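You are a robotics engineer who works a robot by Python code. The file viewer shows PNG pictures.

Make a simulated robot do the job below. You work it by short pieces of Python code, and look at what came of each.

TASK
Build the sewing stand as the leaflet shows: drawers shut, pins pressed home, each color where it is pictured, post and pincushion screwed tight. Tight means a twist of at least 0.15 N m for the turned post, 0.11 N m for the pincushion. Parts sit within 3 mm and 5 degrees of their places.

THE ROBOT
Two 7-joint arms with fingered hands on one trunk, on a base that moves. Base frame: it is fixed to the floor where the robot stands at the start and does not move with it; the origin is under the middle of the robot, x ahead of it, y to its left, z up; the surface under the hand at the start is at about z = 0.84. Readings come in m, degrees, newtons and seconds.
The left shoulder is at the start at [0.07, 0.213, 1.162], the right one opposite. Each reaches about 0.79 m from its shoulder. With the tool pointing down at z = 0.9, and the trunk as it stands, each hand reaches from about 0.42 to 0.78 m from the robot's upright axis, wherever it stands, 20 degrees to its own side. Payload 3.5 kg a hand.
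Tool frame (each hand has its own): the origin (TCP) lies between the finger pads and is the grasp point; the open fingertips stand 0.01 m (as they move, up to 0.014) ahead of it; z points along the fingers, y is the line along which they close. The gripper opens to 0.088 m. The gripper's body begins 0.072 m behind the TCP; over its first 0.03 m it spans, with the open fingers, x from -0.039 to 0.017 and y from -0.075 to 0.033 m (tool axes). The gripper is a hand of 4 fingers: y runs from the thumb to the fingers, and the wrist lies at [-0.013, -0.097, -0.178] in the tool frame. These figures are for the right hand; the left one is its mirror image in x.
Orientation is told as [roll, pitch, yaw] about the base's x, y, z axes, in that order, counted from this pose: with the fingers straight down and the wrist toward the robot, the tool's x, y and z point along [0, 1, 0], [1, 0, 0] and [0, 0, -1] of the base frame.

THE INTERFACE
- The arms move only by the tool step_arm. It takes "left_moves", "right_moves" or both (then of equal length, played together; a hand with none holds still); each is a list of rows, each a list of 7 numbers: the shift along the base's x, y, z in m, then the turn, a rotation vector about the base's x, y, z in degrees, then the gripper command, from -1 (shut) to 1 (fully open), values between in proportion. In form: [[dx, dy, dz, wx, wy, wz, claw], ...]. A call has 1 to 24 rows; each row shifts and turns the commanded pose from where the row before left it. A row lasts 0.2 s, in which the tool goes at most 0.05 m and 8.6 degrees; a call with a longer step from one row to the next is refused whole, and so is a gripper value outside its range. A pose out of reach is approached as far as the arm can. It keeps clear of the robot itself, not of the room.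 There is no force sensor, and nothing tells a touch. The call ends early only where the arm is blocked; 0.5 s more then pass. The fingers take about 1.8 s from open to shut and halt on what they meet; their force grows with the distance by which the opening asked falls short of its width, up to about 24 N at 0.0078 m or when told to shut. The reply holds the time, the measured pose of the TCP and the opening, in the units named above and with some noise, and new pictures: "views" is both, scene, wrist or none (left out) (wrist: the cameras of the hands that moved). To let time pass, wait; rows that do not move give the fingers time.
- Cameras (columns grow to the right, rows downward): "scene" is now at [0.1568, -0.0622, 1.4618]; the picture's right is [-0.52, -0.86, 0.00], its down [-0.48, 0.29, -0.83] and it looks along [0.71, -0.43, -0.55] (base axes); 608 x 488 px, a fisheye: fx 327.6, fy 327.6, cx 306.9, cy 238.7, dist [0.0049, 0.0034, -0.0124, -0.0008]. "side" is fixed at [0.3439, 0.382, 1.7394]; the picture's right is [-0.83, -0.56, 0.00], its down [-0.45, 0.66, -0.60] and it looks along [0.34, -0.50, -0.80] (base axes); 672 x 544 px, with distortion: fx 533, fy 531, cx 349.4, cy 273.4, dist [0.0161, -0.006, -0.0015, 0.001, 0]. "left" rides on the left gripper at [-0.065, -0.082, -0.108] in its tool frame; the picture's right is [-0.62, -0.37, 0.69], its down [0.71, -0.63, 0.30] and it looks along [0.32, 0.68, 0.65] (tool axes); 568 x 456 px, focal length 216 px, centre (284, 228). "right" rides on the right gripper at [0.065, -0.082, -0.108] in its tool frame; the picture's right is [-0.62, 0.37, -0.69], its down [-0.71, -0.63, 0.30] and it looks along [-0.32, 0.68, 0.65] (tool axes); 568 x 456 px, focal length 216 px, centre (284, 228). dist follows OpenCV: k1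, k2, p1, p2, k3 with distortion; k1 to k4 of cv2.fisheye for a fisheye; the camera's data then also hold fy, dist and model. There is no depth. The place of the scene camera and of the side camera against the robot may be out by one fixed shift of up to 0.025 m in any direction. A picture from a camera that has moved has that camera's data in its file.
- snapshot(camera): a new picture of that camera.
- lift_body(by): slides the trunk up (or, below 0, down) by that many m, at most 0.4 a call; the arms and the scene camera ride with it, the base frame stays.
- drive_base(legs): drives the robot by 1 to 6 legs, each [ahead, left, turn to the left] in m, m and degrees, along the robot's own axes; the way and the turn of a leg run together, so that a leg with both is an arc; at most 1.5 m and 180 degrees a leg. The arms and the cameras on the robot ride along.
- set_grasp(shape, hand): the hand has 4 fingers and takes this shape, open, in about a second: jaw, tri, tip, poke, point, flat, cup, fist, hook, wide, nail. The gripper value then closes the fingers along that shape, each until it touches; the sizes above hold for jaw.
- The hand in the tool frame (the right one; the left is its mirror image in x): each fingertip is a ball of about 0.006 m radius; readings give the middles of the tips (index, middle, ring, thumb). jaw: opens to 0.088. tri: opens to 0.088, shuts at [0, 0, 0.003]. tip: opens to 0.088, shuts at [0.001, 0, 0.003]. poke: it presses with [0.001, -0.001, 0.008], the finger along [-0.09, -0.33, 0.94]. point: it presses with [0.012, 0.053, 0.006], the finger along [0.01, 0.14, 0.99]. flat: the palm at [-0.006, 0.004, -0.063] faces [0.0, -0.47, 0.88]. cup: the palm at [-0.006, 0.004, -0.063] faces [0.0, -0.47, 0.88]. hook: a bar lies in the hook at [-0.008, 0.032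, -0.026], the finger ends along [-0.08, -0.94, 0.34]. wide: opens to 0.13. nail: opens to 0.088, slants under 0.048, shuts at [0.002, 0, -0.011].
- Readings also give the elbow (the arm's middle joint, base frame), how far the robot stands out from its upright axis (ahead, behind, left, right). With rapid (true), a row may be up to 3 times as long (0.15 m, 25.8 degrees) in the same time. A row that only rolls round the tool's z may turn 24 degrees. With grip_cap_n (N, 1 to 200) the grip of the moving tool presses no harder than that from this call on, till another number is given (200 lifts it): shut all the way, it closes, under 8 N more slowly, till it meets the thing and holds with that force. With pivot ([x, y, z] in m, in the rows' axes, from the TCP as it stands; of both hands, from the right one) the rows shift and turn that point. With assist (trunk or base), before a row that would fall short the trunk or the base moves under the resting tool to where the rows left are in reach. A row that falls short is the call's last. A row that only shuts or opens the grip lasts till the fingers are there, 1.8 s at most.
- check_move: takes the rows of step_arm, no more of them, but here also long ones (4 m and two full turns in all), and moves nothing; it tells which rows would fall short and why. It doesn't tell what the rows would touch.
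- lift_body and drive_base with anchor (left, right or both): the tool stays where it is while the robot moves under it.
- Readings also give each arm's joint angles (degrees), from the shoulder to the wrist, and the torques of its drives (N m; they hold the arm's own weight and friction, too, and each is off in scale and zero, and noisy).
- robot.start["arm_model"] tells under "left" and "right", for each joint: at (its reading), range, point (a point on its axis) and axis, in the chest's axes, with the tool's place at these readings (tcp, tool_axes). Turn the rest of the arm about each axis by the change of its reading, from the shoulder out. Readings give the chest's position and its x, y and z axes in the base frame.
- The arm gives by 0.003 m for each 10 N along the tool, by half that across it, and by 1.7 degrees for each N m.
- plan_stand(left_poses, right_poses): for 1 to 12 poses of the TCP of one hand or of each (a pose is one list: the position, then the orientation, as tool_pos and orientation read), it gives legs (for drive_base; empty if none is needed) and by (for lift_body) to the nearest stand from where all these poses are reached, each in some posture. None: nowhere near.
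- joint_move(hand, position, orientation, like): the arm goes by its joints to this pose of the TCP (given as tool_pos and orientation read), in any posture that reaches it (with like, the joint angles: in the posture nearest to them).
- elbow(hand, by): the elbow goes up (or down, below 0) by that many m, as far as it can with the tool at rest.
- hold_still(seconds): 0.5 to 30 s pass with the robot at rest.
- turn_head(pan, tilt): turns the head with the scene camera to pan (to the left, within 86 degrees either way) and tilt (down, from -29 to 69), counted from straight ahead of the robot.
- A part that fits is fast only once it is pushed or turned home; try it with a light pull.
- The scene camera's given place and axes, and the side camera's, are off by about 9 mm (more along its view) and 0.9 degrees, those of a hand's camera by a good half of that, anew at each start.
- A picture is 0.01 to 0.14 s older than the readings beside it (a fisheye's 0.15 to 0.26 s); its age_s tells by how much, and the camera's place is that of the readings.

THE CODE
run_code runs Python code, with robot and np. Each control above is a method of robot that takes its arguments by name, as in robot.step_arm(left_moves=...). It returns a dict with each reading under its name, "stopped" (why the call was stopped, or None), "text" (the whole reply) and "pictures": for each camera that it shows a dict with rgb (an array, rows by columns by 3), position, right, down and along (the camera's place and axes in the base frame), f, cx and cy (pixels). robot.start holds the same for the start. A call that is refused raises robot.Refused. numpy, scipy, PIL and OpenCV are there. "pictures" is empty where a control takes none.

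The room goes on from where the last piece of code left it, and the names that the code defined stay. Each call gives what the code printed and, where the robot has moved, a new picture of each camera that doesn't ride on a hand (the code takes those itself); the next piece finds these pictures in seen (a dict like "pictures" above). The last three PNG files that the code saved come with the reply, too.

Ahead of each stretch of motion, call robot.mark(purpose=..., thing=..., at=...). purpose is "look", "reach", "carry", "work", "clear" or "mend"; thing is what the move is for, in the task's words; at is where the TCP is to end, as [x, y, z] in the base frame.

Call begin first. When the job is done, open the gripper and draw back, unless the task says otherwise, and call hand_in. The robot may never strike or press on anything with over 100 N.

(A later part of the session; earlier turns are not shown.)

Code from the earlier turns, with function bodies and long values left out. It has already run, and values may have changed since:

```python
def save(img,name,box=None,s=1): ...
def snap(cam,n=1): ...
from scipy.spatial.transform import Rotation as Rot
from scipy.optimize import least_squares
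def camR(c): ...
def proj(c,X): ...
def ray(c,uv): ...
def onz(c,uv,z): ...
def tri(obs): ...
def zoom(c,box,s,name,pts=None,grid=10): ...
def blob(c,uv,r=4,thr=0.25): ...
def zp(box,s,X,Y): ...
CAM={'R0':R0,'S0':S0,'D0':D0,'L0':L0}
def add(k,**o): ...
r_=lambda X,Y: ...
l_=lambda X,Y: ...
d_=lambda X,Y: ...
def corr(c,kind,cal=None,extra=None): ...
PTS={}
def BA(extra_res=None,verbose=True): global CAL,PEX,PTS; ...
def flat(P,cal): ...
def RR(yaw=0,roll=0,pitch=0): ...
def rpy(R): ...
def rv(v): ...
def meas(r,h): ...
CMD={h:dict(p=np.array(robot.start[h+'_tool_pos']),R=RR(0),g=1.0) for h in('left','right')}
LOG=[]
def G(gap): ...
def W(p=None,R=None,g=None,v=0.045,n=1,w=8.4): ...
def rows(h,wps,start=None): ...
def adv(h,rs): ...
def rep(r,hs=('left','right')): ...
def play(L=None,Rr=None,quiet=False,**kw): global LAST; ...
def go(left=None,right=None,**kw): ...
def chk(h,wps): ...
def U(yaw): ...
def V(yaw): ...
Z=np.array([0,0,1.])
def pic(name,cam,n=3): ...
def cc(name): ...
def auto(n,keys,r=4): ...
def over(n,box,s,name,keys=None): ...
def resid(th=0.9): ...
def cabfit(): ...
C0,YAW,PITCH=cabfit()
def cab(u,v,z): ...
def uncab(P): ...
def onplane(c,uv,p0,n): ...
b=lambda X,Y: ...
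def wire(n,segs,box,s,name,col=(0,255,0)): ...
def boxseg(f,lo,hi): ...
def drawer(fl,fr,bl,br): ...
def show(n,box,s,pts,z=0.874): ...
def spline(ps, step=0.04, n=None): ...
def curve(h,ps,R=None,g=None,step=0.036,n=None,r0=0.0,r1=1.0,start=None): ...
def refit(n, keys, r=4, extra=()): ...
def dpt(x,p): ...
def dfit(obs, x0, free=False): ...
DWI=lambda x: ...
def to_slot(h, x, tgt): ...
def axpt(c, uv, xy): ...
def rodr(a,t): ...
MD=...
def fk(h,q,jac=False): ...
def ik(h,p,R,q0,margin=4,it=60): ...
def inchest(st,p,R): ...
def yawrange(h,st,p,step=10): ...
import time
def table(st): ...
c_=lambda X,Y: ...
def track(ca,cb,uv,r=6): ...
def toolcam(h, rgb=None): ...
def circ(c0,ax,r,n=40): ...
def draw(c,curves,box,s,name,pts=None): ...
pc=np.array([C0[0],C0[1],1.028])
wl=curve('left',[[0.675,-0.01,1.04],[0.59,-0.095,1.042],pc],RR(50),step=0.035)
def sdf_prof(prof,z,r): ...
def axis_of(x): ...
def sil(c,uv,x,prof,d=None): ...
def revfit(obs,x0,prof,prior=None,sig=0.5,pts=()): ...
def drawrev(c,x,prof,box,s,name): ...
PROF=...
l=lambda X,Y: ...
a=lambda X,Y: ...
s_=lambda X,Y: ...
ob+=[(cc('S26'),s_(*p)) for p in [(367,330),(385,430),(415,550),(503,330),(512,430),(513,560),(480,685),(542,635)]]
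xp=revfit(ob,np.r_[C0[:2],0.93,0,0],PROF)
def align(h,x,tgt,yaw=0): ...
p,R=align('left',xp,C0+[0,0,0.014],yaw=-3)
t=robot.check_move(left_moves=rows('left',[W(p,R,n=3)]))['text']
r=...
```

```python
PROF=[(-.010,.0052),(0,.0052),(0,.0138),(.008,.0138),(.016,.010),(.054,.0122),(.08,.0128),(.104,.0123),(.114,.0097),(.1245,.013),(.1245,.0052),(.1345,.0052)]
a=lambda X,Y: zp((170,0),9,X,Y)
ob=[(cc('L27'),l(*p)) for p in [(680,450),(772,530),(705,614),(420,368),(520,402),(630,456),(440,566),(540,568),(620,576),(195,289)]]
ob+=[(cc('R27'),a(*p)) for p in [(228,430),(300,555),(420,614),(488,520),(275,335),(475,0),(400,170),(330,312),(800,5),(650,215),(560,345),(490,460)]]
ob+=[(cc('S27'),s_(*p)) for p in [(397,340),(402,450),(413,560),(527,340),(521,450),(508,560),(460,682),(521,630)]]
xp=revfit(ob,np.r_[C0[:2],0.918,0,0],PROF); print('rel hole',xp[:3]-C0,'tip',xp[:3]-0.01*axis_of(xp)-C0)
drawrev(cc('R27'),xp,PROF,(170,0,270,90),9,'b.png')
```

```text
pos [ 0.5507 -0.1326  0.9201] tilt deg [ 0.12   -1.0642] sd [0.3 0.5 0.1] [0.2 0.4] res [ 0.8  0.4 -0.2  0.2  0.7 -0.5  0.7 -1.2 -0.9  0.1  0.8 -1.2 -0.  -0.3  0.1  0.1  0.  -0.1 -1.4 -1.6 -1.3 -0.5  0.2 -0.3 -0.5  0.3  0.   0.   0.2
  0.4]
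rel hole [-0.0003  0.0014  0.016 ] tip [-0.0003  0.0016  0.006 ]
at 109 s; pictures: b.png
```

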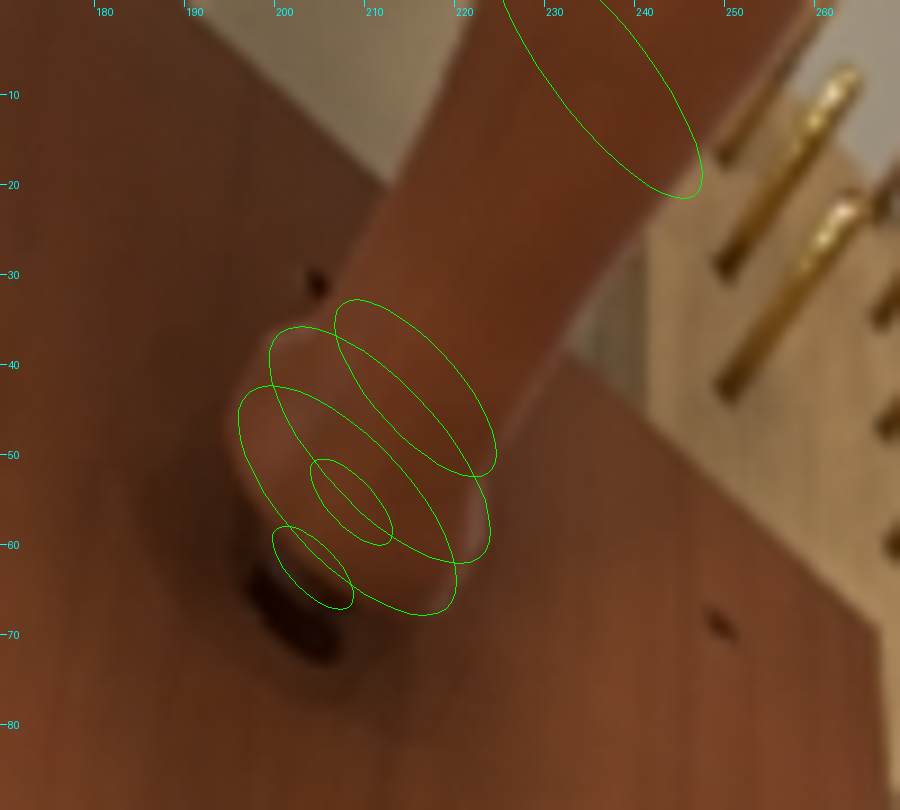

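```python
p,R=align('left',xp,C0+[0.0003,-0.0003,0.0125])
robot.mark(purpose='work',thing='turned post',at=list(p-0.007*Z))
r=go(left=[W(p,R,n=1),W(p-0.007*Z,n=2)]); print(r['left_fingertips'])
pic('L28','left',2); pic('S28','scene',3); pic('R28','right',3)
refit('R28',['BL','BM','BR','MR','FR'],5); refit('S28',['BL','BR','ML','MR','FL','FM','FR'],3); refit('L28',['BL','BM','FL'],5)
zoom(CAM['L28'],(220,190,440,350),5,'a.png'); zoom(CAM['R28'],(170,0,270,90),9,'b.png'); zoom(CAM['S28'],(250,200,370,330),8,'c.png')
```

```text
left t 110.5 pos [ 0.556  -0.139   1.0029] rpy [0.9, -3.2, 46.9] err mm [-1.6 -0.6 -1.6] deg [-0.   0.2 -0.1] gap 0.0055 q [132.4, -16.4, 49.5, 89.0, 78.6, -22.9, 51.8] tau [11.57, 5.42, 3.28, -2.0, 0.78, 0.18, 0.0]
[[-0.0063, 0.0037, 0.0023], [0.0059, 0.0046, 0.0018], [0.0203, -0.0042, -0.0525], [0.0015, -0.0025, -0.0013]]
R28 pre [[0.0, 0.3], [-0.1, 0.3], [-0.4, -0.1], [-0.5, -0.4], [-0.4, -1.0]] ex [-0.2335 -0.2933 -0.3096] [-0.091  -0.0829  0.1437]
S28 pre [[-0.7, 0.3], [-0.5, 0.9], [-0.9, 0.6], [-1.1, 0.8], [-1.4, 0.8], [-1.6, 0.7], [-1.4, 0.7]] ex [-0.4686  0.214  -0.0588] [-0.0953 -0.117   0.1843]
L28 pre [[0.6, 0.1], [0.7, 0.2], [0.8, -0.1]] ex [0.4616 0.1088 0.1788] [ 0.0062  0.0678 -0.0004]
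at 112 s; pictures: scene, side, a.png, b.png, c.png
```

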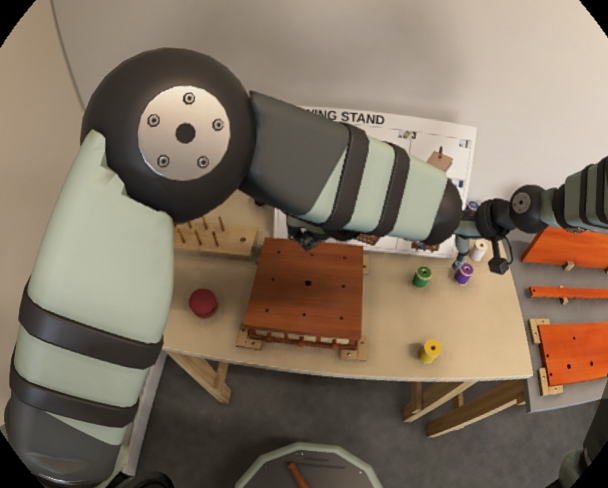

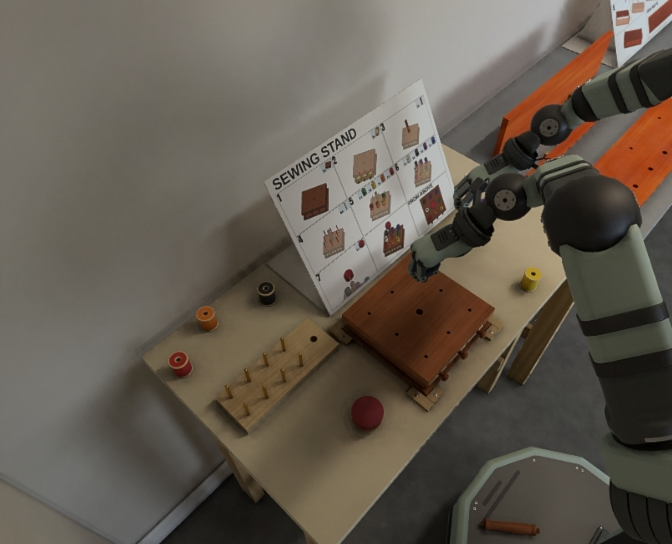

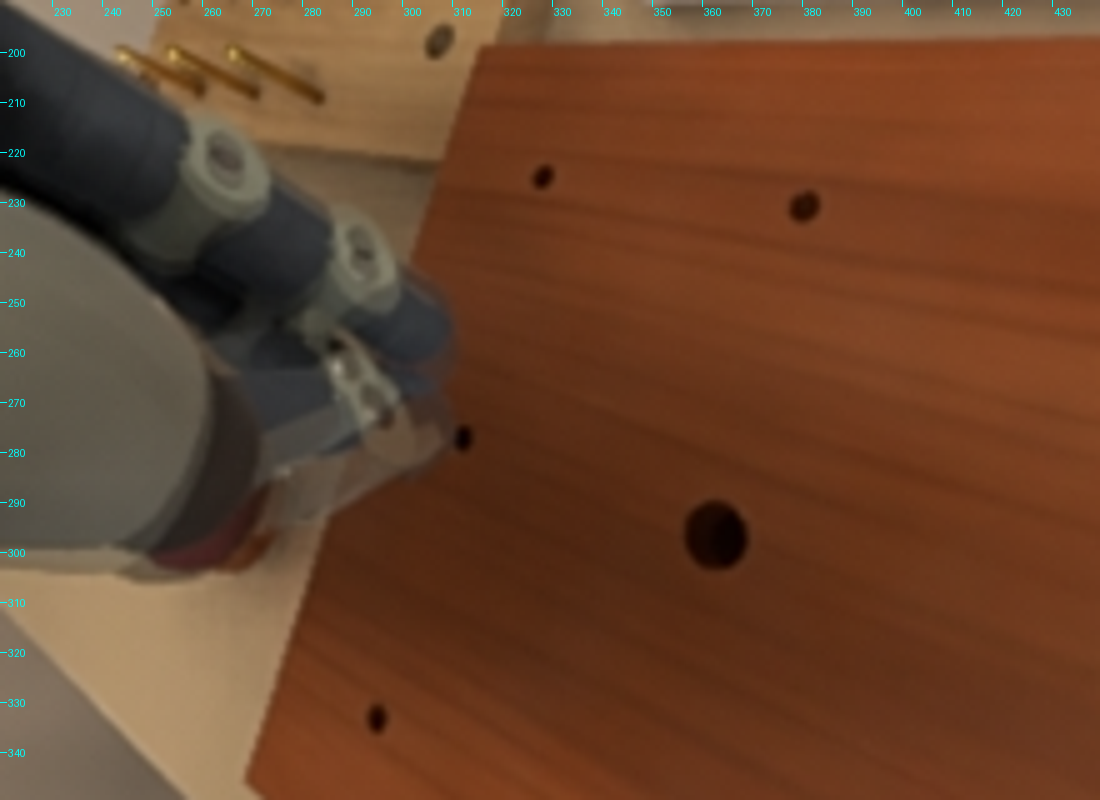

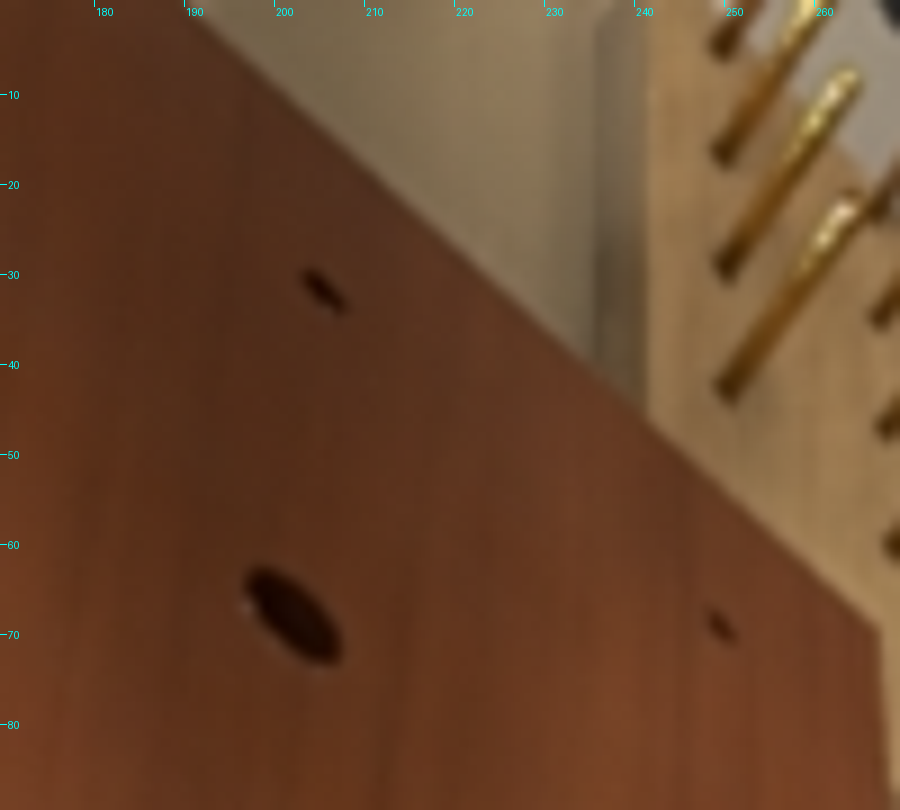

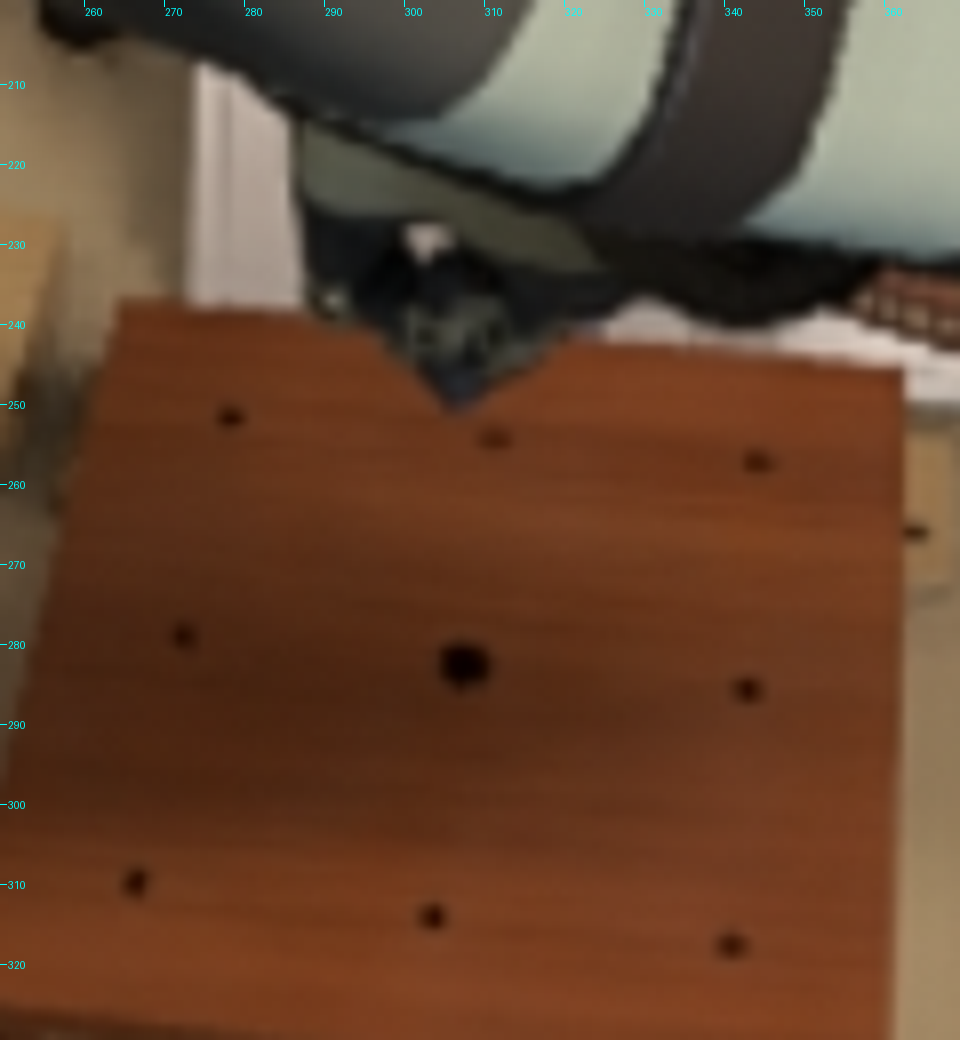

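```python
robot.mark(purpose='mend',thing='turned post',at=[0.25,-0.12,0.3])
r=robot.turn_head(pan=5,tilt=69); LAST=r; print(r['text'])
pic('S29','scene',3); pic('D29','side',3)
zoom(CAM['S29'],(200,300,420,488),5,'a.png'); zoom(CAM['D29'],(440,430,640,544),6,'b.png')
```

```text
time: 112.8
left_tool_pos: [0.556, -0.1393, 1.0032]
left_orientation: [0.9, -3.3, 46.9]
left_finger_gap: 0.0
left_shape: tri
left_fingertips: [[-0.0066, -0.0013, 0.0021], [0.0078, 0.0016, 0.0019], [0.021, -0.0044, -0.0543], [0.0005, 0.0022, -0.0001]]
left_joint angles: [132.4, -16.5, 49.5, 89.0, 78.6, -22.9, 51.8]
left_joint torques: [11.22, 5.22, 3.15, -2.22, 0.74, 0.21, -0.07]
left_elbow: [0.3567, -0.055, 1.3341]
right_tool_pos: [0.5566, -0.3741, 0.9657]
right_orientation: [-0.2, -0.2, 44.9]
right_finger_gap: 0.0629
right_shape: jaw
right_fingertips: [[0.005, 0.0358, 0.0042], [-0.0088, 0.0353, 0.0028], [-0.0228, 0.0353, 0.0002], [0.0004, -0.0376, 0.0027]]
right_joint angles: [136.4, 2.7, -16.4, 101.4, -43.7, -12.1, -46.6]
right_joint torques: [12.43, -1.34, -0.28, -3.59, -0.78, 0.22, 0.06]
right_elbow: [0.3184, -0.3971, 1.356]
trunk travel left (down, up): [-0.724, 0.116]
robot x, y, heading: [0.06, -0.12, -7.9]
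stands out: [0.587, 0.265, 0.278, 0.349]
chest position: [0.0636, -0.1241, 1.1619]
chest axes: [[0.9904, -0.1383, -0.0034], [0.1383, 0.9904, 0.001], [0.0033, -0.0015, 1.0]]
head pan, tilt: [5.0, 68.8]
at 113 s; pictures: scene, side, a.png, b.png
```

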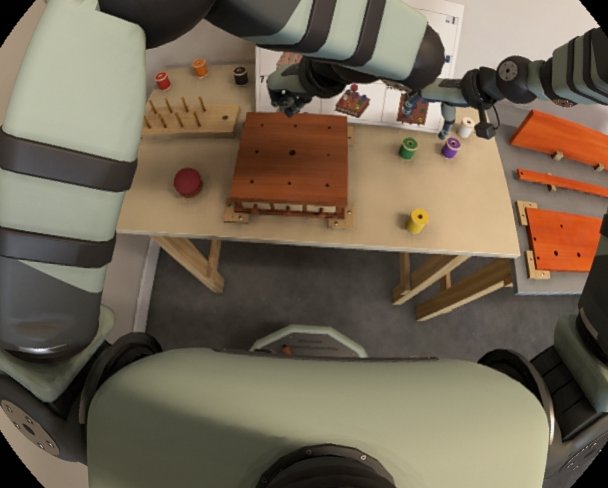

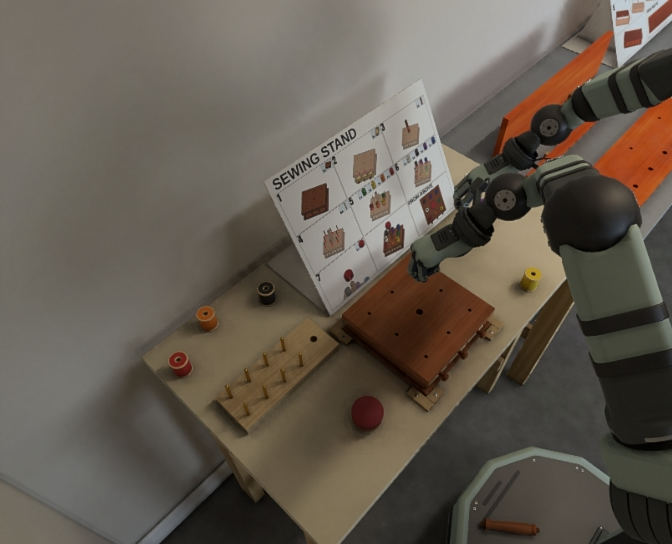

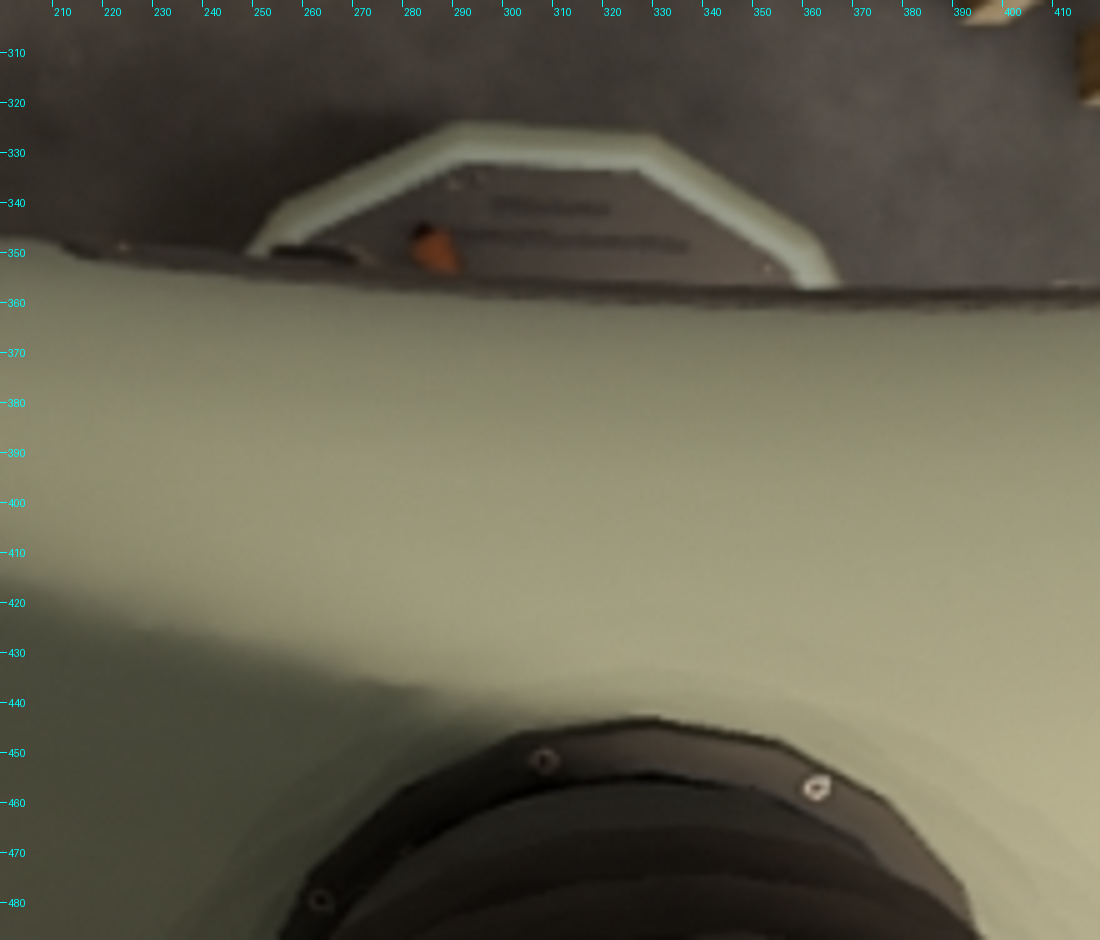

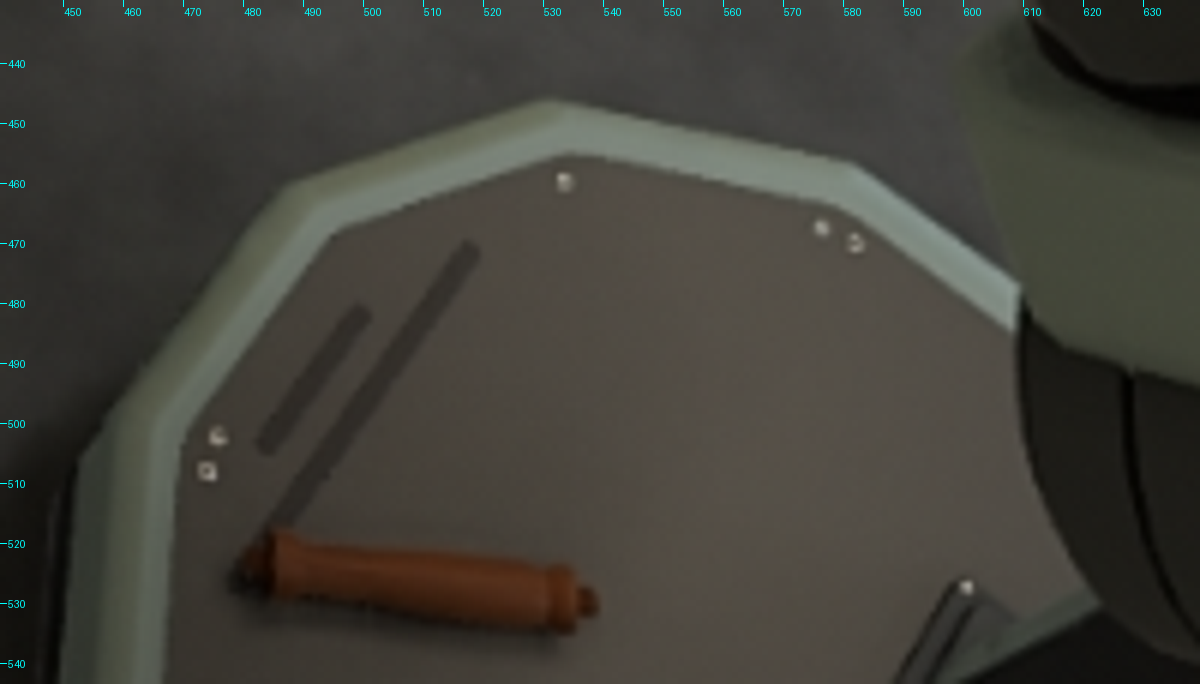

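```python
refit('S29',['BL','BR','BM','C','ML','MR','FL','FM','FR'],3)
s_=lambda X,Y: zp((200,300),5,X,Y); d_=lambda X,Y: zp((440,430),6,X,Y)
for nm,ss,dd in [('stud',(423,229),(243,565)),('screw',(767,268),(565,182)),('screw2',(453,184),(207,470)),('rimc',(640,171),(335,236))]:
    print(nm,*tri([(cc('S29'),s_(*ss)),(cc('D29'),d_(*dd))]))
def torobot(X,st=(0.06,-0.12,-7.95)): d=np.array(X)-[st[0],st[1],0]; return np.array([d@U(st[2]),d@V(st[2]),d[2]])
for z in (0.17,0.2,0.23,0.26):
    A=onz(cc('D29'),d_(243,565),z); B=onz(cc('D29'),d_(598,603),z); print(z,torobot(A),torobot(B),np.linalg.norm(A-B),'column',torobot(onz(cc('D29'),d_(965,580),z-0.013)))
save(CAM['L2']['rgb'],'a.png',(380,0,568,260),4); save(CAM['R2']['rgb'],'b.png',(0,0,180,260),4)
```

```text
S29 pre [[-1.2, 0.4], [-0.9, 0.9], [-0.9, 0.7], [-1.0, 0.9], [-1.1, 0.7], [-1.1, 0.9], [-1.4, 1.2], [-1.5, 1.1], [-1.2, 1.4]] ex [-0.3311  0.5363 -0.2074] [-0.113  -0.1845  0.052 ]
stud [ 0.248  -0.0598  0.2586] [array([ 0.1, -0.5]), array([0.5, 0.7])]
screw [ 0.1994 -0.2911  0.258 ] [array([ 0.1, -0.2]), array([0.2, 0.3])]
screw2 [ 0.2776 -0.083   0.2663] [array([ 0.2, -0.6]), array([0.6, 0.8])]
rimc [ 0.2755 -0.2107  0.2544] [array([ 0. , -0.2]), array([0.2, 0.2])]
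0.17 [0.1769 0.0581 0.17  ] [ 0.0508 -0.0363  0.17  ] 0.15745880996353653 column [-0.0681 -0.1621  0.157 ]
0.2 [0.1778 0.0673 0.2   ] [ 0.0542 -0.0253  0.2   ] 0.15444553329674932 column [-0.0625 -0.1487  0.187 ]
0.23 [0.1787 0.0765 0.23  ] [ 0.0575 -0.0143  0.23  ] 0.15143225662996215 column [-0.0569 -0.1354  0.217 ]
0.26 [0.1797 0.0857 0.26  ] [ 0.0609 -0.0032  0.26  ] 0.148418979963175 column [-0.0514 -0.1221  0.247 ]
at 113 s; pictures: a.png, b.png
```

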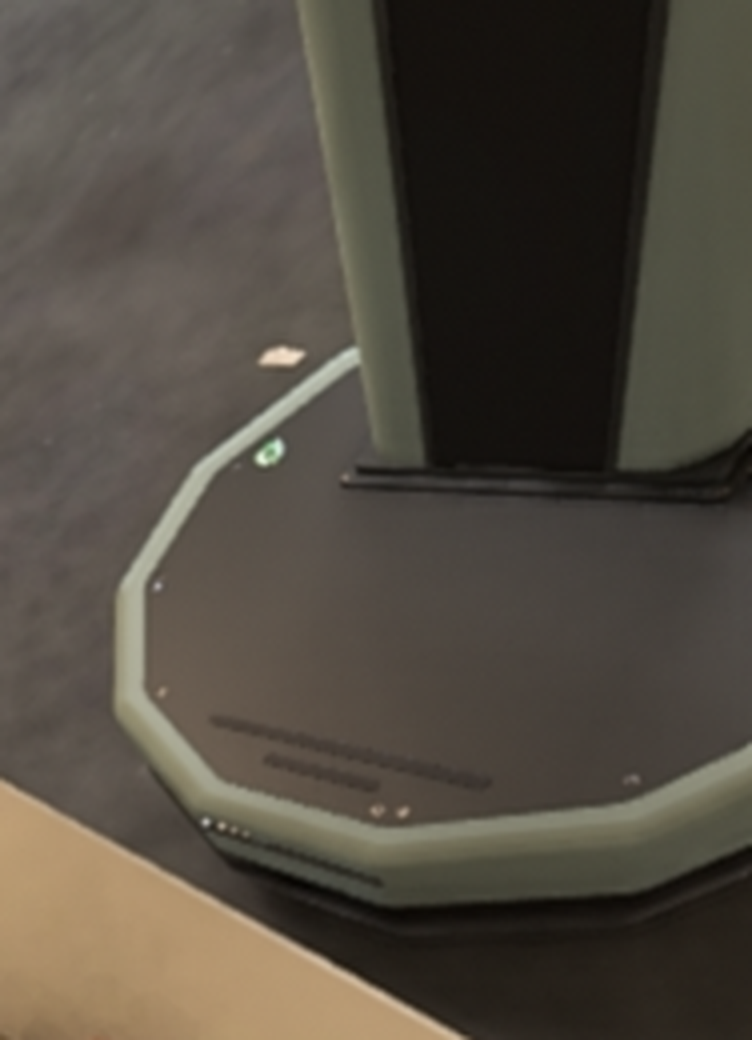

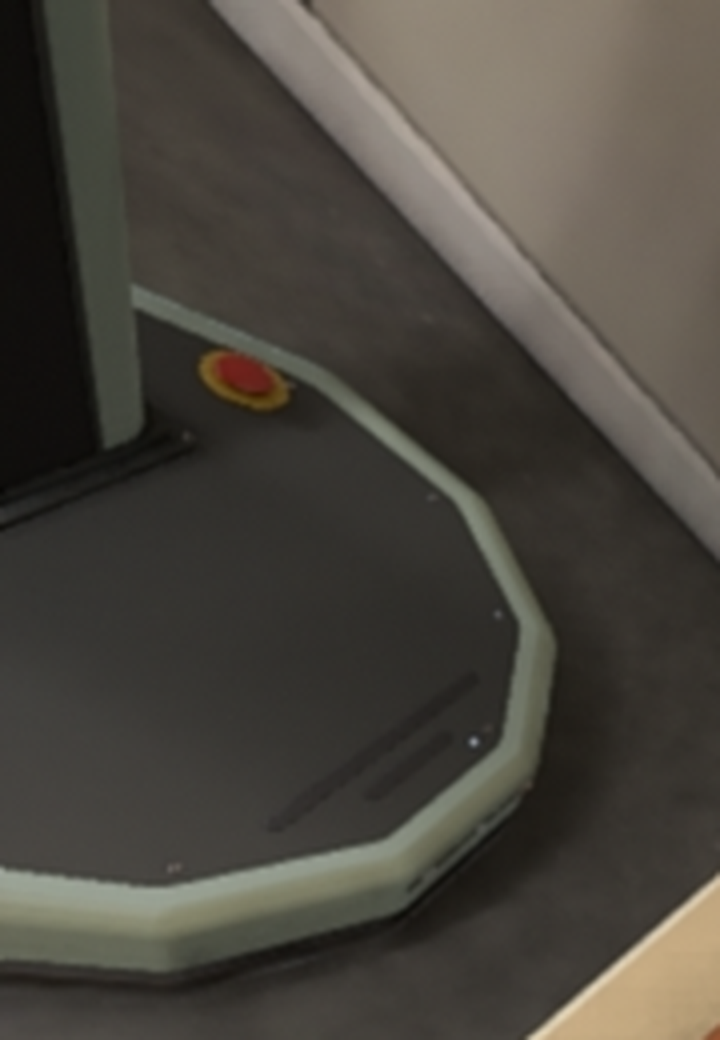

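```python
ST=(0.06,-0.12,-7.95)
def fromrobot(x,y,z): return np.array([ST[0],ST[1],0])+x*U(ST[2])+y*V(ST[2])+z*Z
A=onz(cc('D29'),d_(243,565),0.268); B=onz(cc('D29'),d_(598,603),0.268); az=np.degrees(np.arctan2(*(A-B)[1::-1])); print(A,B,az)
gp=A+(B-A)*0.58; print(gp,torobot(gp))
Rg=RR(az-90)
rng=np.random.default_rng(0)
for lift in (-0.1,-0.15,-0.2,-0.25,-0.3,-0.4):
    sols=[]
    for k in range(12):
        q0=np.array([20,15,0,50,0,-30,0])+rng.normal(0,1,7)*[25,15,50,20,30,30,70]
        q,ok=ik('left',*inchest((*ST,lift),gp,Rg),q0)
        if ok: sols.append(q)
    print(lift,len(sols))
    for q in sols[:3]:
        x,Rt,J,P=fk('left',q,True); print('    ',np.round(q),'elbow',np.round(P[3]+[0,0,1.161+lift],2))
print(robot.plan_stand(left_poses=[[*gp,0,0,az-90]])['text'])
print(robot.plan_stand(left_poses=[[*(gp+0.1*Z),0,0,az-90]])['text'])
chk('left',[W(fromrobot(0.45,0.3,1.0),RR(-30)),W(fromrobot(0.25,0.4,0.95),RR(-60)),W(fromrobot(0.2,0.35,0.7)),W(gp+0.25*Z,Rg),W(gp+0.1*Z),W(gp)])
```

```text
[ 0.2504 -0.0576  0.268 ] [ 0.1211 -0.1288  0.268 ] 28.863103487265626
[ 0.1754 -0.0989  0.268 ] [0.1114 0.0369 0.268 ]
-0.1 0
-0.15 8
     [ 16.  -7.  -2.  34. -29.  39. -64.] elbow [0.12 0.18 0.72]
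     [ 18. -16. -23.  39. -15.  48. -36.] elbow [0.13 0.14 0.73]
     [ 17. -18. -28.  40. -11.  49. -30.] elbow [0.13 0.14 0.73]
-0.2 11
     [ 30. -10.  -5.  63. -35.  54. -69.] elbow [0.19 0.17 0.7 ]
     [ 31. -18. -16.  65. -25.  60. -49.] elbow [0.19 0.13 0.71]
     [ 31. -19. -17.  65. -24.  60. -48.] elbow [0.19 0.13 0.71]
-0.25 10
     [  33.    7.   18.   79.  -50.   47. -109.] elbow [0.2  0.24 0.65]
     [ 40. -18. -13.  82. -37.  66. -63.] elbow [0.23 0.13 0.68]
     [ 40. -18. -12.  82. -37.  66. -65.] elbow [0.23 0.13 0.68]
-0.3 9
     [-36.  24. 136.  99.  -5.  21. 168.] elbow [-0.08  0.31  0.62]
     [ 45. -19. -12.  95. -54.  72. -80.] elbow [0.25 0.12 0.64]
     [ 45. -18. -12.  95. -55.  71. -81.] elbow [0.25 0.13 0.64]
-0.4 9
     [  25.   32.   44.  121.  -65.   47. -168.] elbow [0.16 0.35 0.52]
     [ 52. -16.  24. 120.  80.  94.  18.] elbow [0.27 0.12 0.57]
     [  26.   32.   43.  121.  -66.   48. -168.] elbow [0.16 0.35 0.52]
legs: []
by: -0.3
legs: []
by: -0.2
left hand would fall short: row 4, 5, 6 (row 4: joint 1, 2 at its end (1 is at the shoulder); short by 0.019 m and 0.0 degrees; the last pose is in reach with the trunk moved by -0.2 m; with assist the robot looks for a place from which the rows are in reach)
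left fingertips at the last pose, as now bent (base frame): [[0.169, -0.102, 0.266], [0.183, -0.097, 0.266], [0.192, -0.086, 0.323], [0.177, -0.102, 0.268]]
at 113 s; pictures: scene, side
```

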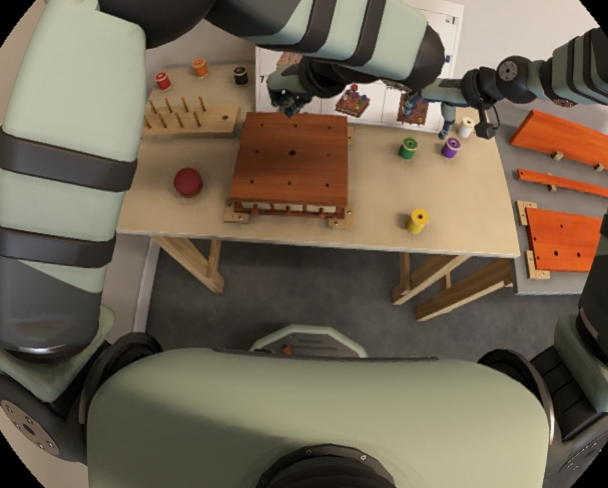

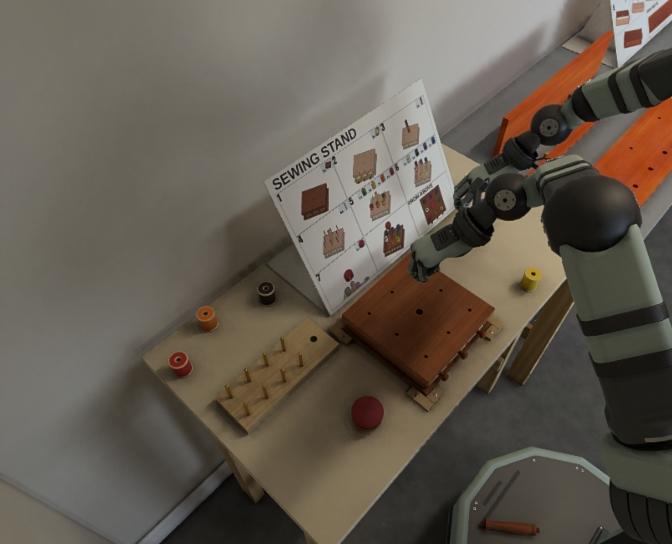

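```python
for uv in [(163,360),(148,415),(130,470)]: print('baseboard',torobot(onz(cc('S22'),uv,0.0)),torobot(onz(cc('S22'),uv,0.08)))
print('leg',torobot(onz(cc('S22'),(227,402),0)),'table corner',torobot(PTS['tabFL']),torobot(PTS['tabFR']))
def RRr(y,roll=0,pitch=0): return rv([0,0,ST[2]])@RR(y,roll,pitch)
def simarm(h,wps,q0,lift=0,show=True):
    q=np.array(q0,float); c=dict(CMD[h]); out=[]
    for w in wps:
        for r_ in rows(h,[w],c):
            c=dict(p=c['p']+r_[:3],R=rv(r_[3:6])@c['R'],g=1); q,ok=ik(h,*inchest((*ST,lift),c['p'],c['R']),q,margin=2)
        x,Rt,J,P=fk(h,q,True)
        if show: print(ok,np.round(q),'elbow',np.round(P[3]+[0,0,1.161+lift],2),'wrist',np.round(P[5]+[0,0,1.161+lift],2))
    return q
pathA=[W(fromrobot(0.46,0.2,1.02),RRr(10)),W(fromrobot(0.36,0.42,0.98),RRr(10)),W(fromrobot(0.22,0.50,0.9),RRr(10)),W(fromrobot(0.18,0.46,0.72),RRr(0)),W(fromrobot(0.18,0.32,0.56),RRr(-25)),W(fromrobot(0.16,0.16,0.5),RRr(-45)),W(gp+0.23*Z,Rg)]
chk('left',pathA); simarm('left',pathA,LAST['left_joint angles'])
pathB=[W(fromrobot(0.44,0.2,1.0),RRr(-10)),W(fromrobot(0.3,0.27,0.92),RRr(-60)),W(fromrobot(0.24,0.27,0.8),RRr(-70)),W(fromrobot(0.22,0.22,0.65),RRr(-60)),W(fromrobot(0.18,0.14,0.53),RRr(-55)),W(gp+0.23*Z,Rg)]
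chk('left',pathB); simarm('left',pathB,LAST['left_joint angles'])
```

```text
baseboard [0.5304 0.7474 0.    ] [0.5099 0.7061 0.08  ]
baseboard [0.2516 0.7448 0.    ] [0.2468 0.7037 0.08  ]
baseboard [-0.0306  0.7693 -0.    ] [-0.0195  0.7268  0.08  ]
leg [0.3979 0.3947 0.    ] table corner [0.3419 0.4539 0.843 ] [ 0.3352 -0.4233  0.843 ]
left hand would fall short: row 2, 7 (row 2: joint 1, 5 at its end (1 is at the shoulder); short by 0.065 m and 0.0 degrees; another posture of the arm reaches the last pose; with assist the robot looks for a place from which the rows are in reach)
left fingertips at the last pose, as now bent (base frame): [[0.169, -0.102, 0.496], [0.183, -0.097, 0.496], [0.192, -0.086, 0.553], [0.177, -0.102, 0.498]]
True [148.  32.  40. 130.  55.   9.   5.] elbow [0.22 0.36 1.37] wrist [0.36 0.2  1.2 ]
False [168.  91.  28. 127.  82.  16. -46.] elbow [0.09 0.51 1.17] wrist [0.31 0.39 1.16]
True [168.  44. -86. 130. -45.   3. -75.] elbow [0.11 0.44 1.35] wrist [0.12 0.5  1.08]
True [ 166.   82.  -86.  112.  -47.   10. -100.] elbow [0.07 0.51 1.17] wrist [0.08 0.47 0.9 ]
True [ 168.  117.  -75.   90.  -30.    4. -129.] elbow [0.04 0.46 1.01] wrist [0.09 0.37 0.74]
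True [ 168.  140.  -69.   81.  -16.    6. -156.] elbow [0.03 0.38 0.92] wrist [0.1  0.24 0.68]
False [ 168.  145.  -77.   87.  -18.   13. -165.] elbow [0.02 0.36 0.91] wrist [0.06 0.16 0.7 ]
left hand would fall short: row 6 (row 6: joint 1, 2 at its end (1 is at the shoulder); short by 0.042 m and 1.0 degrees; another posture of the arm reaches the last pose; with assist the robot looks for a place from which the rows are in reach)
left fingertips at the last pose, as now bent (base frame): [[0.169, -0.102, 0.496], [0.183, -0.097, 0.496], [0.192, -0.086, 0.553], [0.177, -0.102, 0.498]]
True [148.  45.  37. 135.  46.  12. -22.] elbow [0.2  0.41 1.33] wrist [0.34 0.23 1.18]
True [ 161.  113.   36.  140.   82.  -10. -108.] elbow [0.06 0.49 1.06] wrist [0.26 0.36 1.1 ]
True [ 145.  130.   30.  133.   80.    2. -143.] elbow [-0.02  0.45  1.  ] wrist [0.22 0.36 0.98]
False [ 143.  145.    4.  113.   52.   19. -170.] elbow [-0.05  0.38  0.95] wrist [0.18 0.31 0.83]
True [ 162.  140.  -52.   90.    3.   11. -169.] elbow [0.01 0.38 0.93] wrist [0.13 0.23 0.71]
False [ 168.  145.  -77.   87.  -18.   13. -165.] elbow [0.02 0.36 0.91] wrist [0.06 0.16 0.7 ]
at 113 s; pictures: scene, side
```

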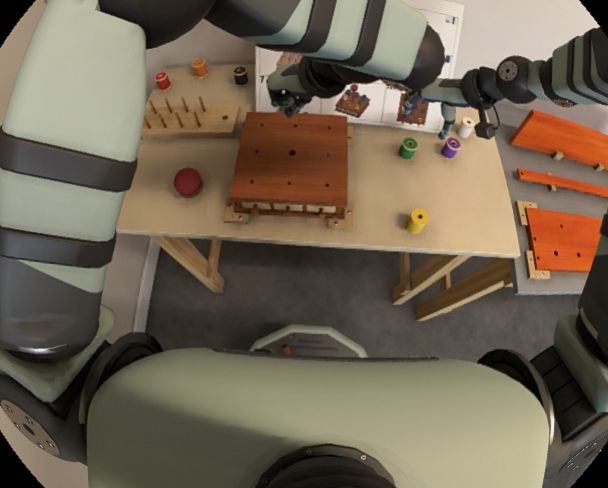

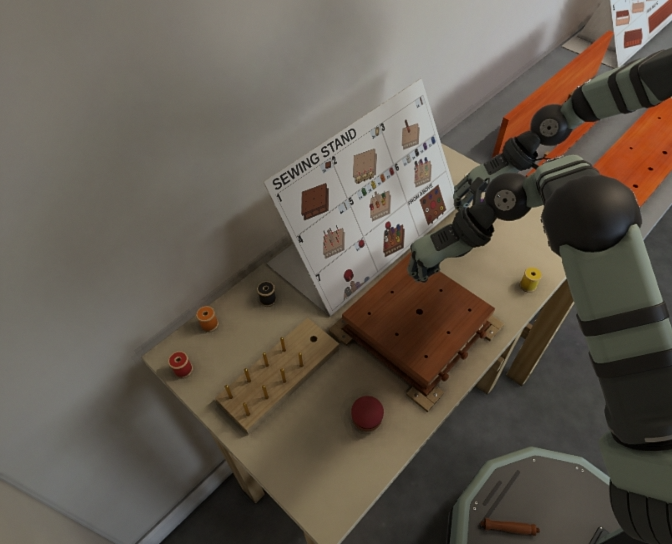

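```python
print('chest edge',[torobot(onz(cc('S29'),(310,357),z)) for z in(1.25,1.15,1.0)],torobot(cc('S29')['position']))
def armpts(h,q,lift=0,extra=None):
    x,Rt,J,P=fk(h,q,True); o=np.array([0.003,0,1.161+lift]); m=1 if h=='right' else -1
    L=lambda a,b,n:[a+(b-a)*t for t in np.linspace(0,1,n)]
    pts=L(P[2],P[3],4)[1:]+L(P[3],P[4],5)[1:]+[P[5],P[6]]; rad=[.06]*3+[.052]*4+[.05,.045]
    for t,r_ in [((-.01*m,-.045,-.11),.04),((-.01*m,-.005,-.07),.045),((-.01*m,.03,-.02),.03),((0,-.035,-.02),.025),((.065*m,-.082,-.108),.03)]+(extra or []):
        pts.append(x+Rt@np.array(t)); rad.append(r_)
    return np.array(pts)+o,np.array(rad)
def dbox(P,lo,hi): d=np.maximum(np.array(lo)-P,P-np.array(hi)); return np.linalg.norm(np.maximum(d,0),axis=1)+np.minimum(d.max(1),0)
def clear(h,q,lift=0,extra=None):
    P,r_=armpts(h,q,lift,extra)
    room=np.min([dbox(P,(.335,-.45,.78),(.9,.46,.91)),dbox(P,(.35,.3,0),(.9,.46,.8)),0.70-P[:,1],dbox(P,(.66,-.3,.8),(.9,.2,1.12)),dbox(P,(.3,-.5,.9),(.6,-.15,1.45))],0)-r_
    body=np.min([dbox(P,(-.12,-.12,.85+lift),(.13,.12,1.25+lift)),dbox(P,(-.25,-.13,0),(-.05,.13,1.3)),np.linalg.norm(P-[.08,0,1.45+lift],axis=1)-.13],0)-r_
    return room.min(),body[1:].min()
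qS=np.array(LAST['left_joint angles'])
qE,ok=ik('left',*inchest((*ST,0),fromrobot(0.15,0.13,0.53),RRr(-45)),[28,5,0,55,-35,45,-70],margin=10); print(qE,ok,clear('left',qE),clear('left',qS))
lo,hi=MD['left']['rng'].T
def cost(vs,n=9,pr=False):
    Q=[qS]+list(np.reshape(vs,(-1,7)))+[qE]; c=0; mn=[9,9]
    for a,b in zip(Q[:-1],Q[1:]):
        c+=np.linalg.norm((b-a)*[1,1,.7,1,.4,.4,.3])/300
        for t in np.linspace(0,1,n)[1:]:
            r1,r2=clear('left',a+(b-a)*t); c+=(max(0,.07-r1)*25)**2+(max(0,.035-r2)*25)**2; mn=np.minimum(mn,[r1,r2])
    return (c,mn) if pr else c
from scipy.optimize import minimize
best=[]; t0=time.time()
for k in range(4):
    v0=np.array([[90,40,0,120,0,0,-40],[70,30,-40,120,20,20,-40],[100,50,30,130,30,30,-60],[60,20,50,130,30,30,-40]][k],float)
    s=minimize(cost,v0,method='Powell',bounds=list(zip(lo+8,hi-8)),options=dict(maxfev=500,xtol=1,ftol=1e-2)); best.append((s.fun,s.x)); print(np.round(s.x),cost(s.x,25,True),time.time()-t0)
```

```text
chest edge [array([0.1347, 0.0049, 1.25  ]), array([0.1354, 0.004 , 1.15  ]), array([0.1364, 0.0026, 1.    ])] [0.1338 0.0063 1.3927]
[ 41.1298  -0.0202 -12.1262  83.0564 -64.506   59.3962 -86.3098] True (np.float64(0.032202803032395144), np.float64(0.06256172855683542)) (np.float64(0.0355080670819097), np.float64(0.05568926588142184))
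[157.  85. -48. 135.  74. -12. -64.] (np.float64(13.208873312659783), array([0.0122, 0.0626])) 4.496410131454468
[ 117.  109.   41.  135.   18. -107.   67.] (np.float64(31.137502594519407), array([0.0042, 0.0603])) 8.511505126953125
[ 96.  67. -99. 135.  74. -94. -92.] (np.float64(20.674110092629316), array([0.0143, 0.0626])) 11.06346607208252
[ 152.  117.  -76.  109.   76. -107.   74.] (np.float64(9.833833236618116), array([0.015 , 0.0329])) 15.509359121322632
at 113 s; pictures: none, as the robot has not moved
```

```python
def clear(h,q,lift=0,extra=None):
    P,r_=armpts(h,q,lift,extra)
    room=np.min([dbox(P,(.335,-.45,.78),(.9,.46,.85)),dbox(P,(.38,-.2,.78),(.9,.42,.91)),dbox(P,(.35,.3,0),(.9,.46,.8)),0.70-P[:,1],dbox(P,(.68,-.3,.8),(.9,.2,1.12))],0)-r_
    body=np.min([dbox(P,(-.12,-.12,.85+lift),(.135,.12,1.25+lift)),dbox(P,(-.25,-.13,0),(-.05,.13,1.3)),np.linalg.norm(P-[.08,0,1.45+lift],axis=1)-.13],0)-r_
    return room.min(),body[1:].min()
qE,ok=ik('left',*inchest((*ST,0),fromrobot(0.16,0.17,0.48),RRr(-35)),[15,10,10,45,-25,25,-70],margin=10); print(qE,ok,clear('left',qE),clear('left',qS))
def show_route(Q,n=5):
    for a,b in zip(Q[:-1],Q[1:]):
        for t in np.linspace(0,1,n+1)[1:]:
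            q=a+(b-a)*t; x,Rt,J,P=fk('left',q,True); print(np.round(q),'tcp',np.round(x+[0,0,1.161],2),'elbow',np.round(P[3]+[0,0,1.161],2),np.round(clear('left',q),3))
best=[]; t0=time.time()
for v0 in [[150,70,0,125,40,0,-40, 60,65,60,105,0,10,-60],[160,85,-60,125,-30,0,-70, 40,45,45,90,-20,10,-70],[120,60,30,135,40,30,-50, 40,50,70,100,-20,30,-80]]:
    s=minimize(cost,np.array(v0,float),method='L-BFGS-B',bounds=list(zip(lo+8,hi-8))*2,options=dict(maxfun=1500,eps=0.3)); best.append((s.fun,s.x)); print(np.round(s.x),cost(s.x,25,True),time.time()-t0)
vs=min(best,key=lambda b:b[0])[1].reshape(-1,7); show_route([qS,*vs,qE])
```

```text
[ 31.4848  14.2897   6.1271  65.6024 -54.9532  46.5344 -82.6008] True (np.float64(0.0885446761294458), np.float64(0.08072651375502149)) (np.float64(0.08827463095004298), np.float64(0.051165166429542025))
[124.   9. -37. 112.  73. -39. -38.  73.  31. -29. 107.  10.  -1. -62.] (np.float64(0.7120021236438211), array([0.0689, 0.054 ])) 21.376632928848267
[146.  27. -52. 100.  -6. -31. -72.  41.  25. -36.  82. -34.  20. -73.] (np.float64(0.8972953466774282), array([0.0634, 0.0547])) 49.722548484802246
[162.  54.  42. 136.  57.  38. -50. -26.  67.   6. 113.   4.  20. -82.] (np.float64(36.07023932641366), array([-0.0589,  0.0472])) 61.90721917152405
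[131. -11.  32.  94.  78. -26.  34.] tcp [0.48 0.2  0.99] elbow [0.3  0.14 1.33] [0.071 0.066]
[129.  -6.  15.  98.  76. -29.  16.] tcp [0.43 0.33 1.  ] elbow [0.31 0.17 1.32] [0.074 0.082]
[127.  -1.  -3. 103.  75. -33.  -2.] tcp [0.34 0.44 1.02] elbow [0.32 0.21 1.32] [0.074 0.098]
[126.   4. -20. 108.  74. -36. -20.] tcp [0.24 0.5  1.07] elbow [0.32 0.24 1.31] [0.097 0.115]
[124.   9. -37. 112.  73. -39. -38.] tcp [0.13 0.52 1.12] elbow [0.32 0.28 1.3 ] [0.111 0.131]
[114.  14. -36. 111.  61. -31. -43.] tcp [0.12 0.56 1.05] elbow [0.34 0.3  1.25] [0.081 0.15 ]
[103.  18. -34. 110.  48. -24. -48.] tcp [0.09 0.58 0.97] elbow [0.34 0.32 1.2 ] [0.069 0.166]
[ 93.  22. -33. 109.  35. -16. -52.] tcp [0.05 0.58 0.9 ] elbow [0.33 0.34 1.15] [0.074 0.175]
[ 83.  27. -31. 108.  22.  -9. -57.] tcp [-0.01  0.57  0.84] elbow [0.32 0.36 1.11] [0.094 0.181]
[ 73.  31. -29. 107.  10.  -1. -62.] tcp [-0.07  0.55  0.79] elbow [0.29 0.38 1.07] [0.114 0.185]
[ 65.  28. -22.  98.  -3.   9. -66.] tcp [-0.02  0.51  0.67] elbow [0.29 0.36 1.03] [0.088 0.17 ]
[ 56.  24. -15.  90. -16.  18. -70.] tcp [0.03 0.44 0.57] elbow [0.27 0.34 0.99] [0.072 0.153]
[ 48.  21.  -8.  82. -29.  28. -74.] tcp [0.08 0.34 0.51] elbow [0.25 0.32 0.96] [0.071 0.134]
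[ 40.  18.  -1.  74. -42.  37. -78.] tcp [0.12 0.25 0.48] elbow [0.23 0.3  0.93] [0.072 0.112]
[ 31.  14.   6.  66. -55.  47. -83.] tcp [0.16 0.17 0.48] elbow [0.19 0.28 0.9 ] [0.089 0.081]
at 113 s; pictures: none, as the robot has not moved
```

```python
def pose_of(h,q,lift=0):
    x,Rt=fk(h,q); Rb=Rot.from_euler('z',ST[2],degrees=True).as_matrix(); return fromrobot(*(x+[0.003,0,1.161+lift])),Rb@Rt
def jmove(h,q,lift=0):
    global LAST
    p,R=pose_of(h,q,lift)
    r=robot.joint_move(hand=h,position=[float(x) for x in p],orientation=[float(x) for x in rpy(R)],like=[float(x) for x in q]); LAST=r
    CMD[h]['p']=p; CMD[h]['R']=R; LOG.append((r,{k:dict(CMD[k]) for k in CMD})); rep(r,[h]); print('  asked',np.round(q,1),'elbow',torobot(r[h+'_elbow'])); return r
ROUTE=[np.round(vs[0]),np.round(vs[1]),qE]
robot.mark(purpose='mend',thing='turned post',at=list(gp))
r=robot.set_grasp(shape='jaw',hand='left'); CMD['left']['g']=1
r=jmove('left',ROUTE[0])
```

```text
left t 117.6 pos [0.2663 0.3819 1.1219] rpy [101.7, 17.8, 92.8] err mm [ 0.5 -0.4 -0.1] deg [0.2 0.2 0.1] gap 0.0878 q [124.2, 9.2, -37.7, 112.1, 72.5, -38.6, -38.0] tau [10.6, -3.37, -2.25, -0.01, 1.23, 0.21, -0.01]
  asked [124.   9. -37. 112.  73. -39. -38.] elbow [0.3192 0.2743 1.306 ]
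at 118 s; pictures: scene, side
```

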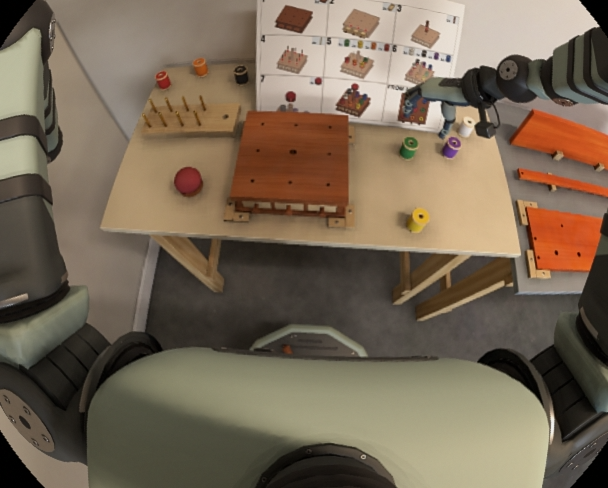

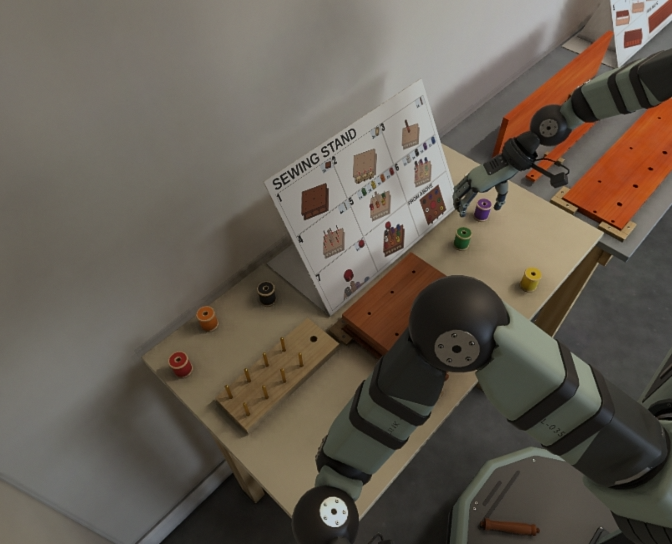

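```python
r=jmove('left',ROUTE[1])
if np.abs(np.array(r['left_joint angles'])-ROUTE[1]).max()<8:
    r=jmove('left',ROUTE[2])
pic('L30','left',2); save(CAM['L30']['rgb'],'a.png',s=2)
```

```text
left t 120.4 pos [0.0695 0.4327 0.7852] rpy [-131.0, 83.3, -167.8] err mm [ 0.1  1.2 -0.3] deg [-0.   0.1 -0. ] gap 0.0878 q [73.7, 32.3, -28.6, 106.8, 11.0, -0.7, -62.9] tau [5.62, 2.8, -3.45, 3.3, 0.97, -0.44, -0.12]
  asked [ 73.  31. -29. 107.  10.  -1. -62.] elbow [0.2921 0.3797 1.0693]
left t 123.1 pos [0.2421 0.027  0.4799] rpy [-0.1, 0.0, -42.8] err mm [ 0.2  1.2 -0.1] deg [-0.1  0.1  0.1] gap 0.0878 q [31.4, 14.1, 4.9, 65.1, -55.6, 47.0, -81.7] tau [2.66, 1.96, 1.16, 2.62, -0.72, -0.03, -0.01]
  asked [ 31.5  14.3   6.1  65.6 -55.   46.5 -82.6] elbow [0.1967 0.2798 0.9034]
at 123 s; pictures: scene, side, a.png
```

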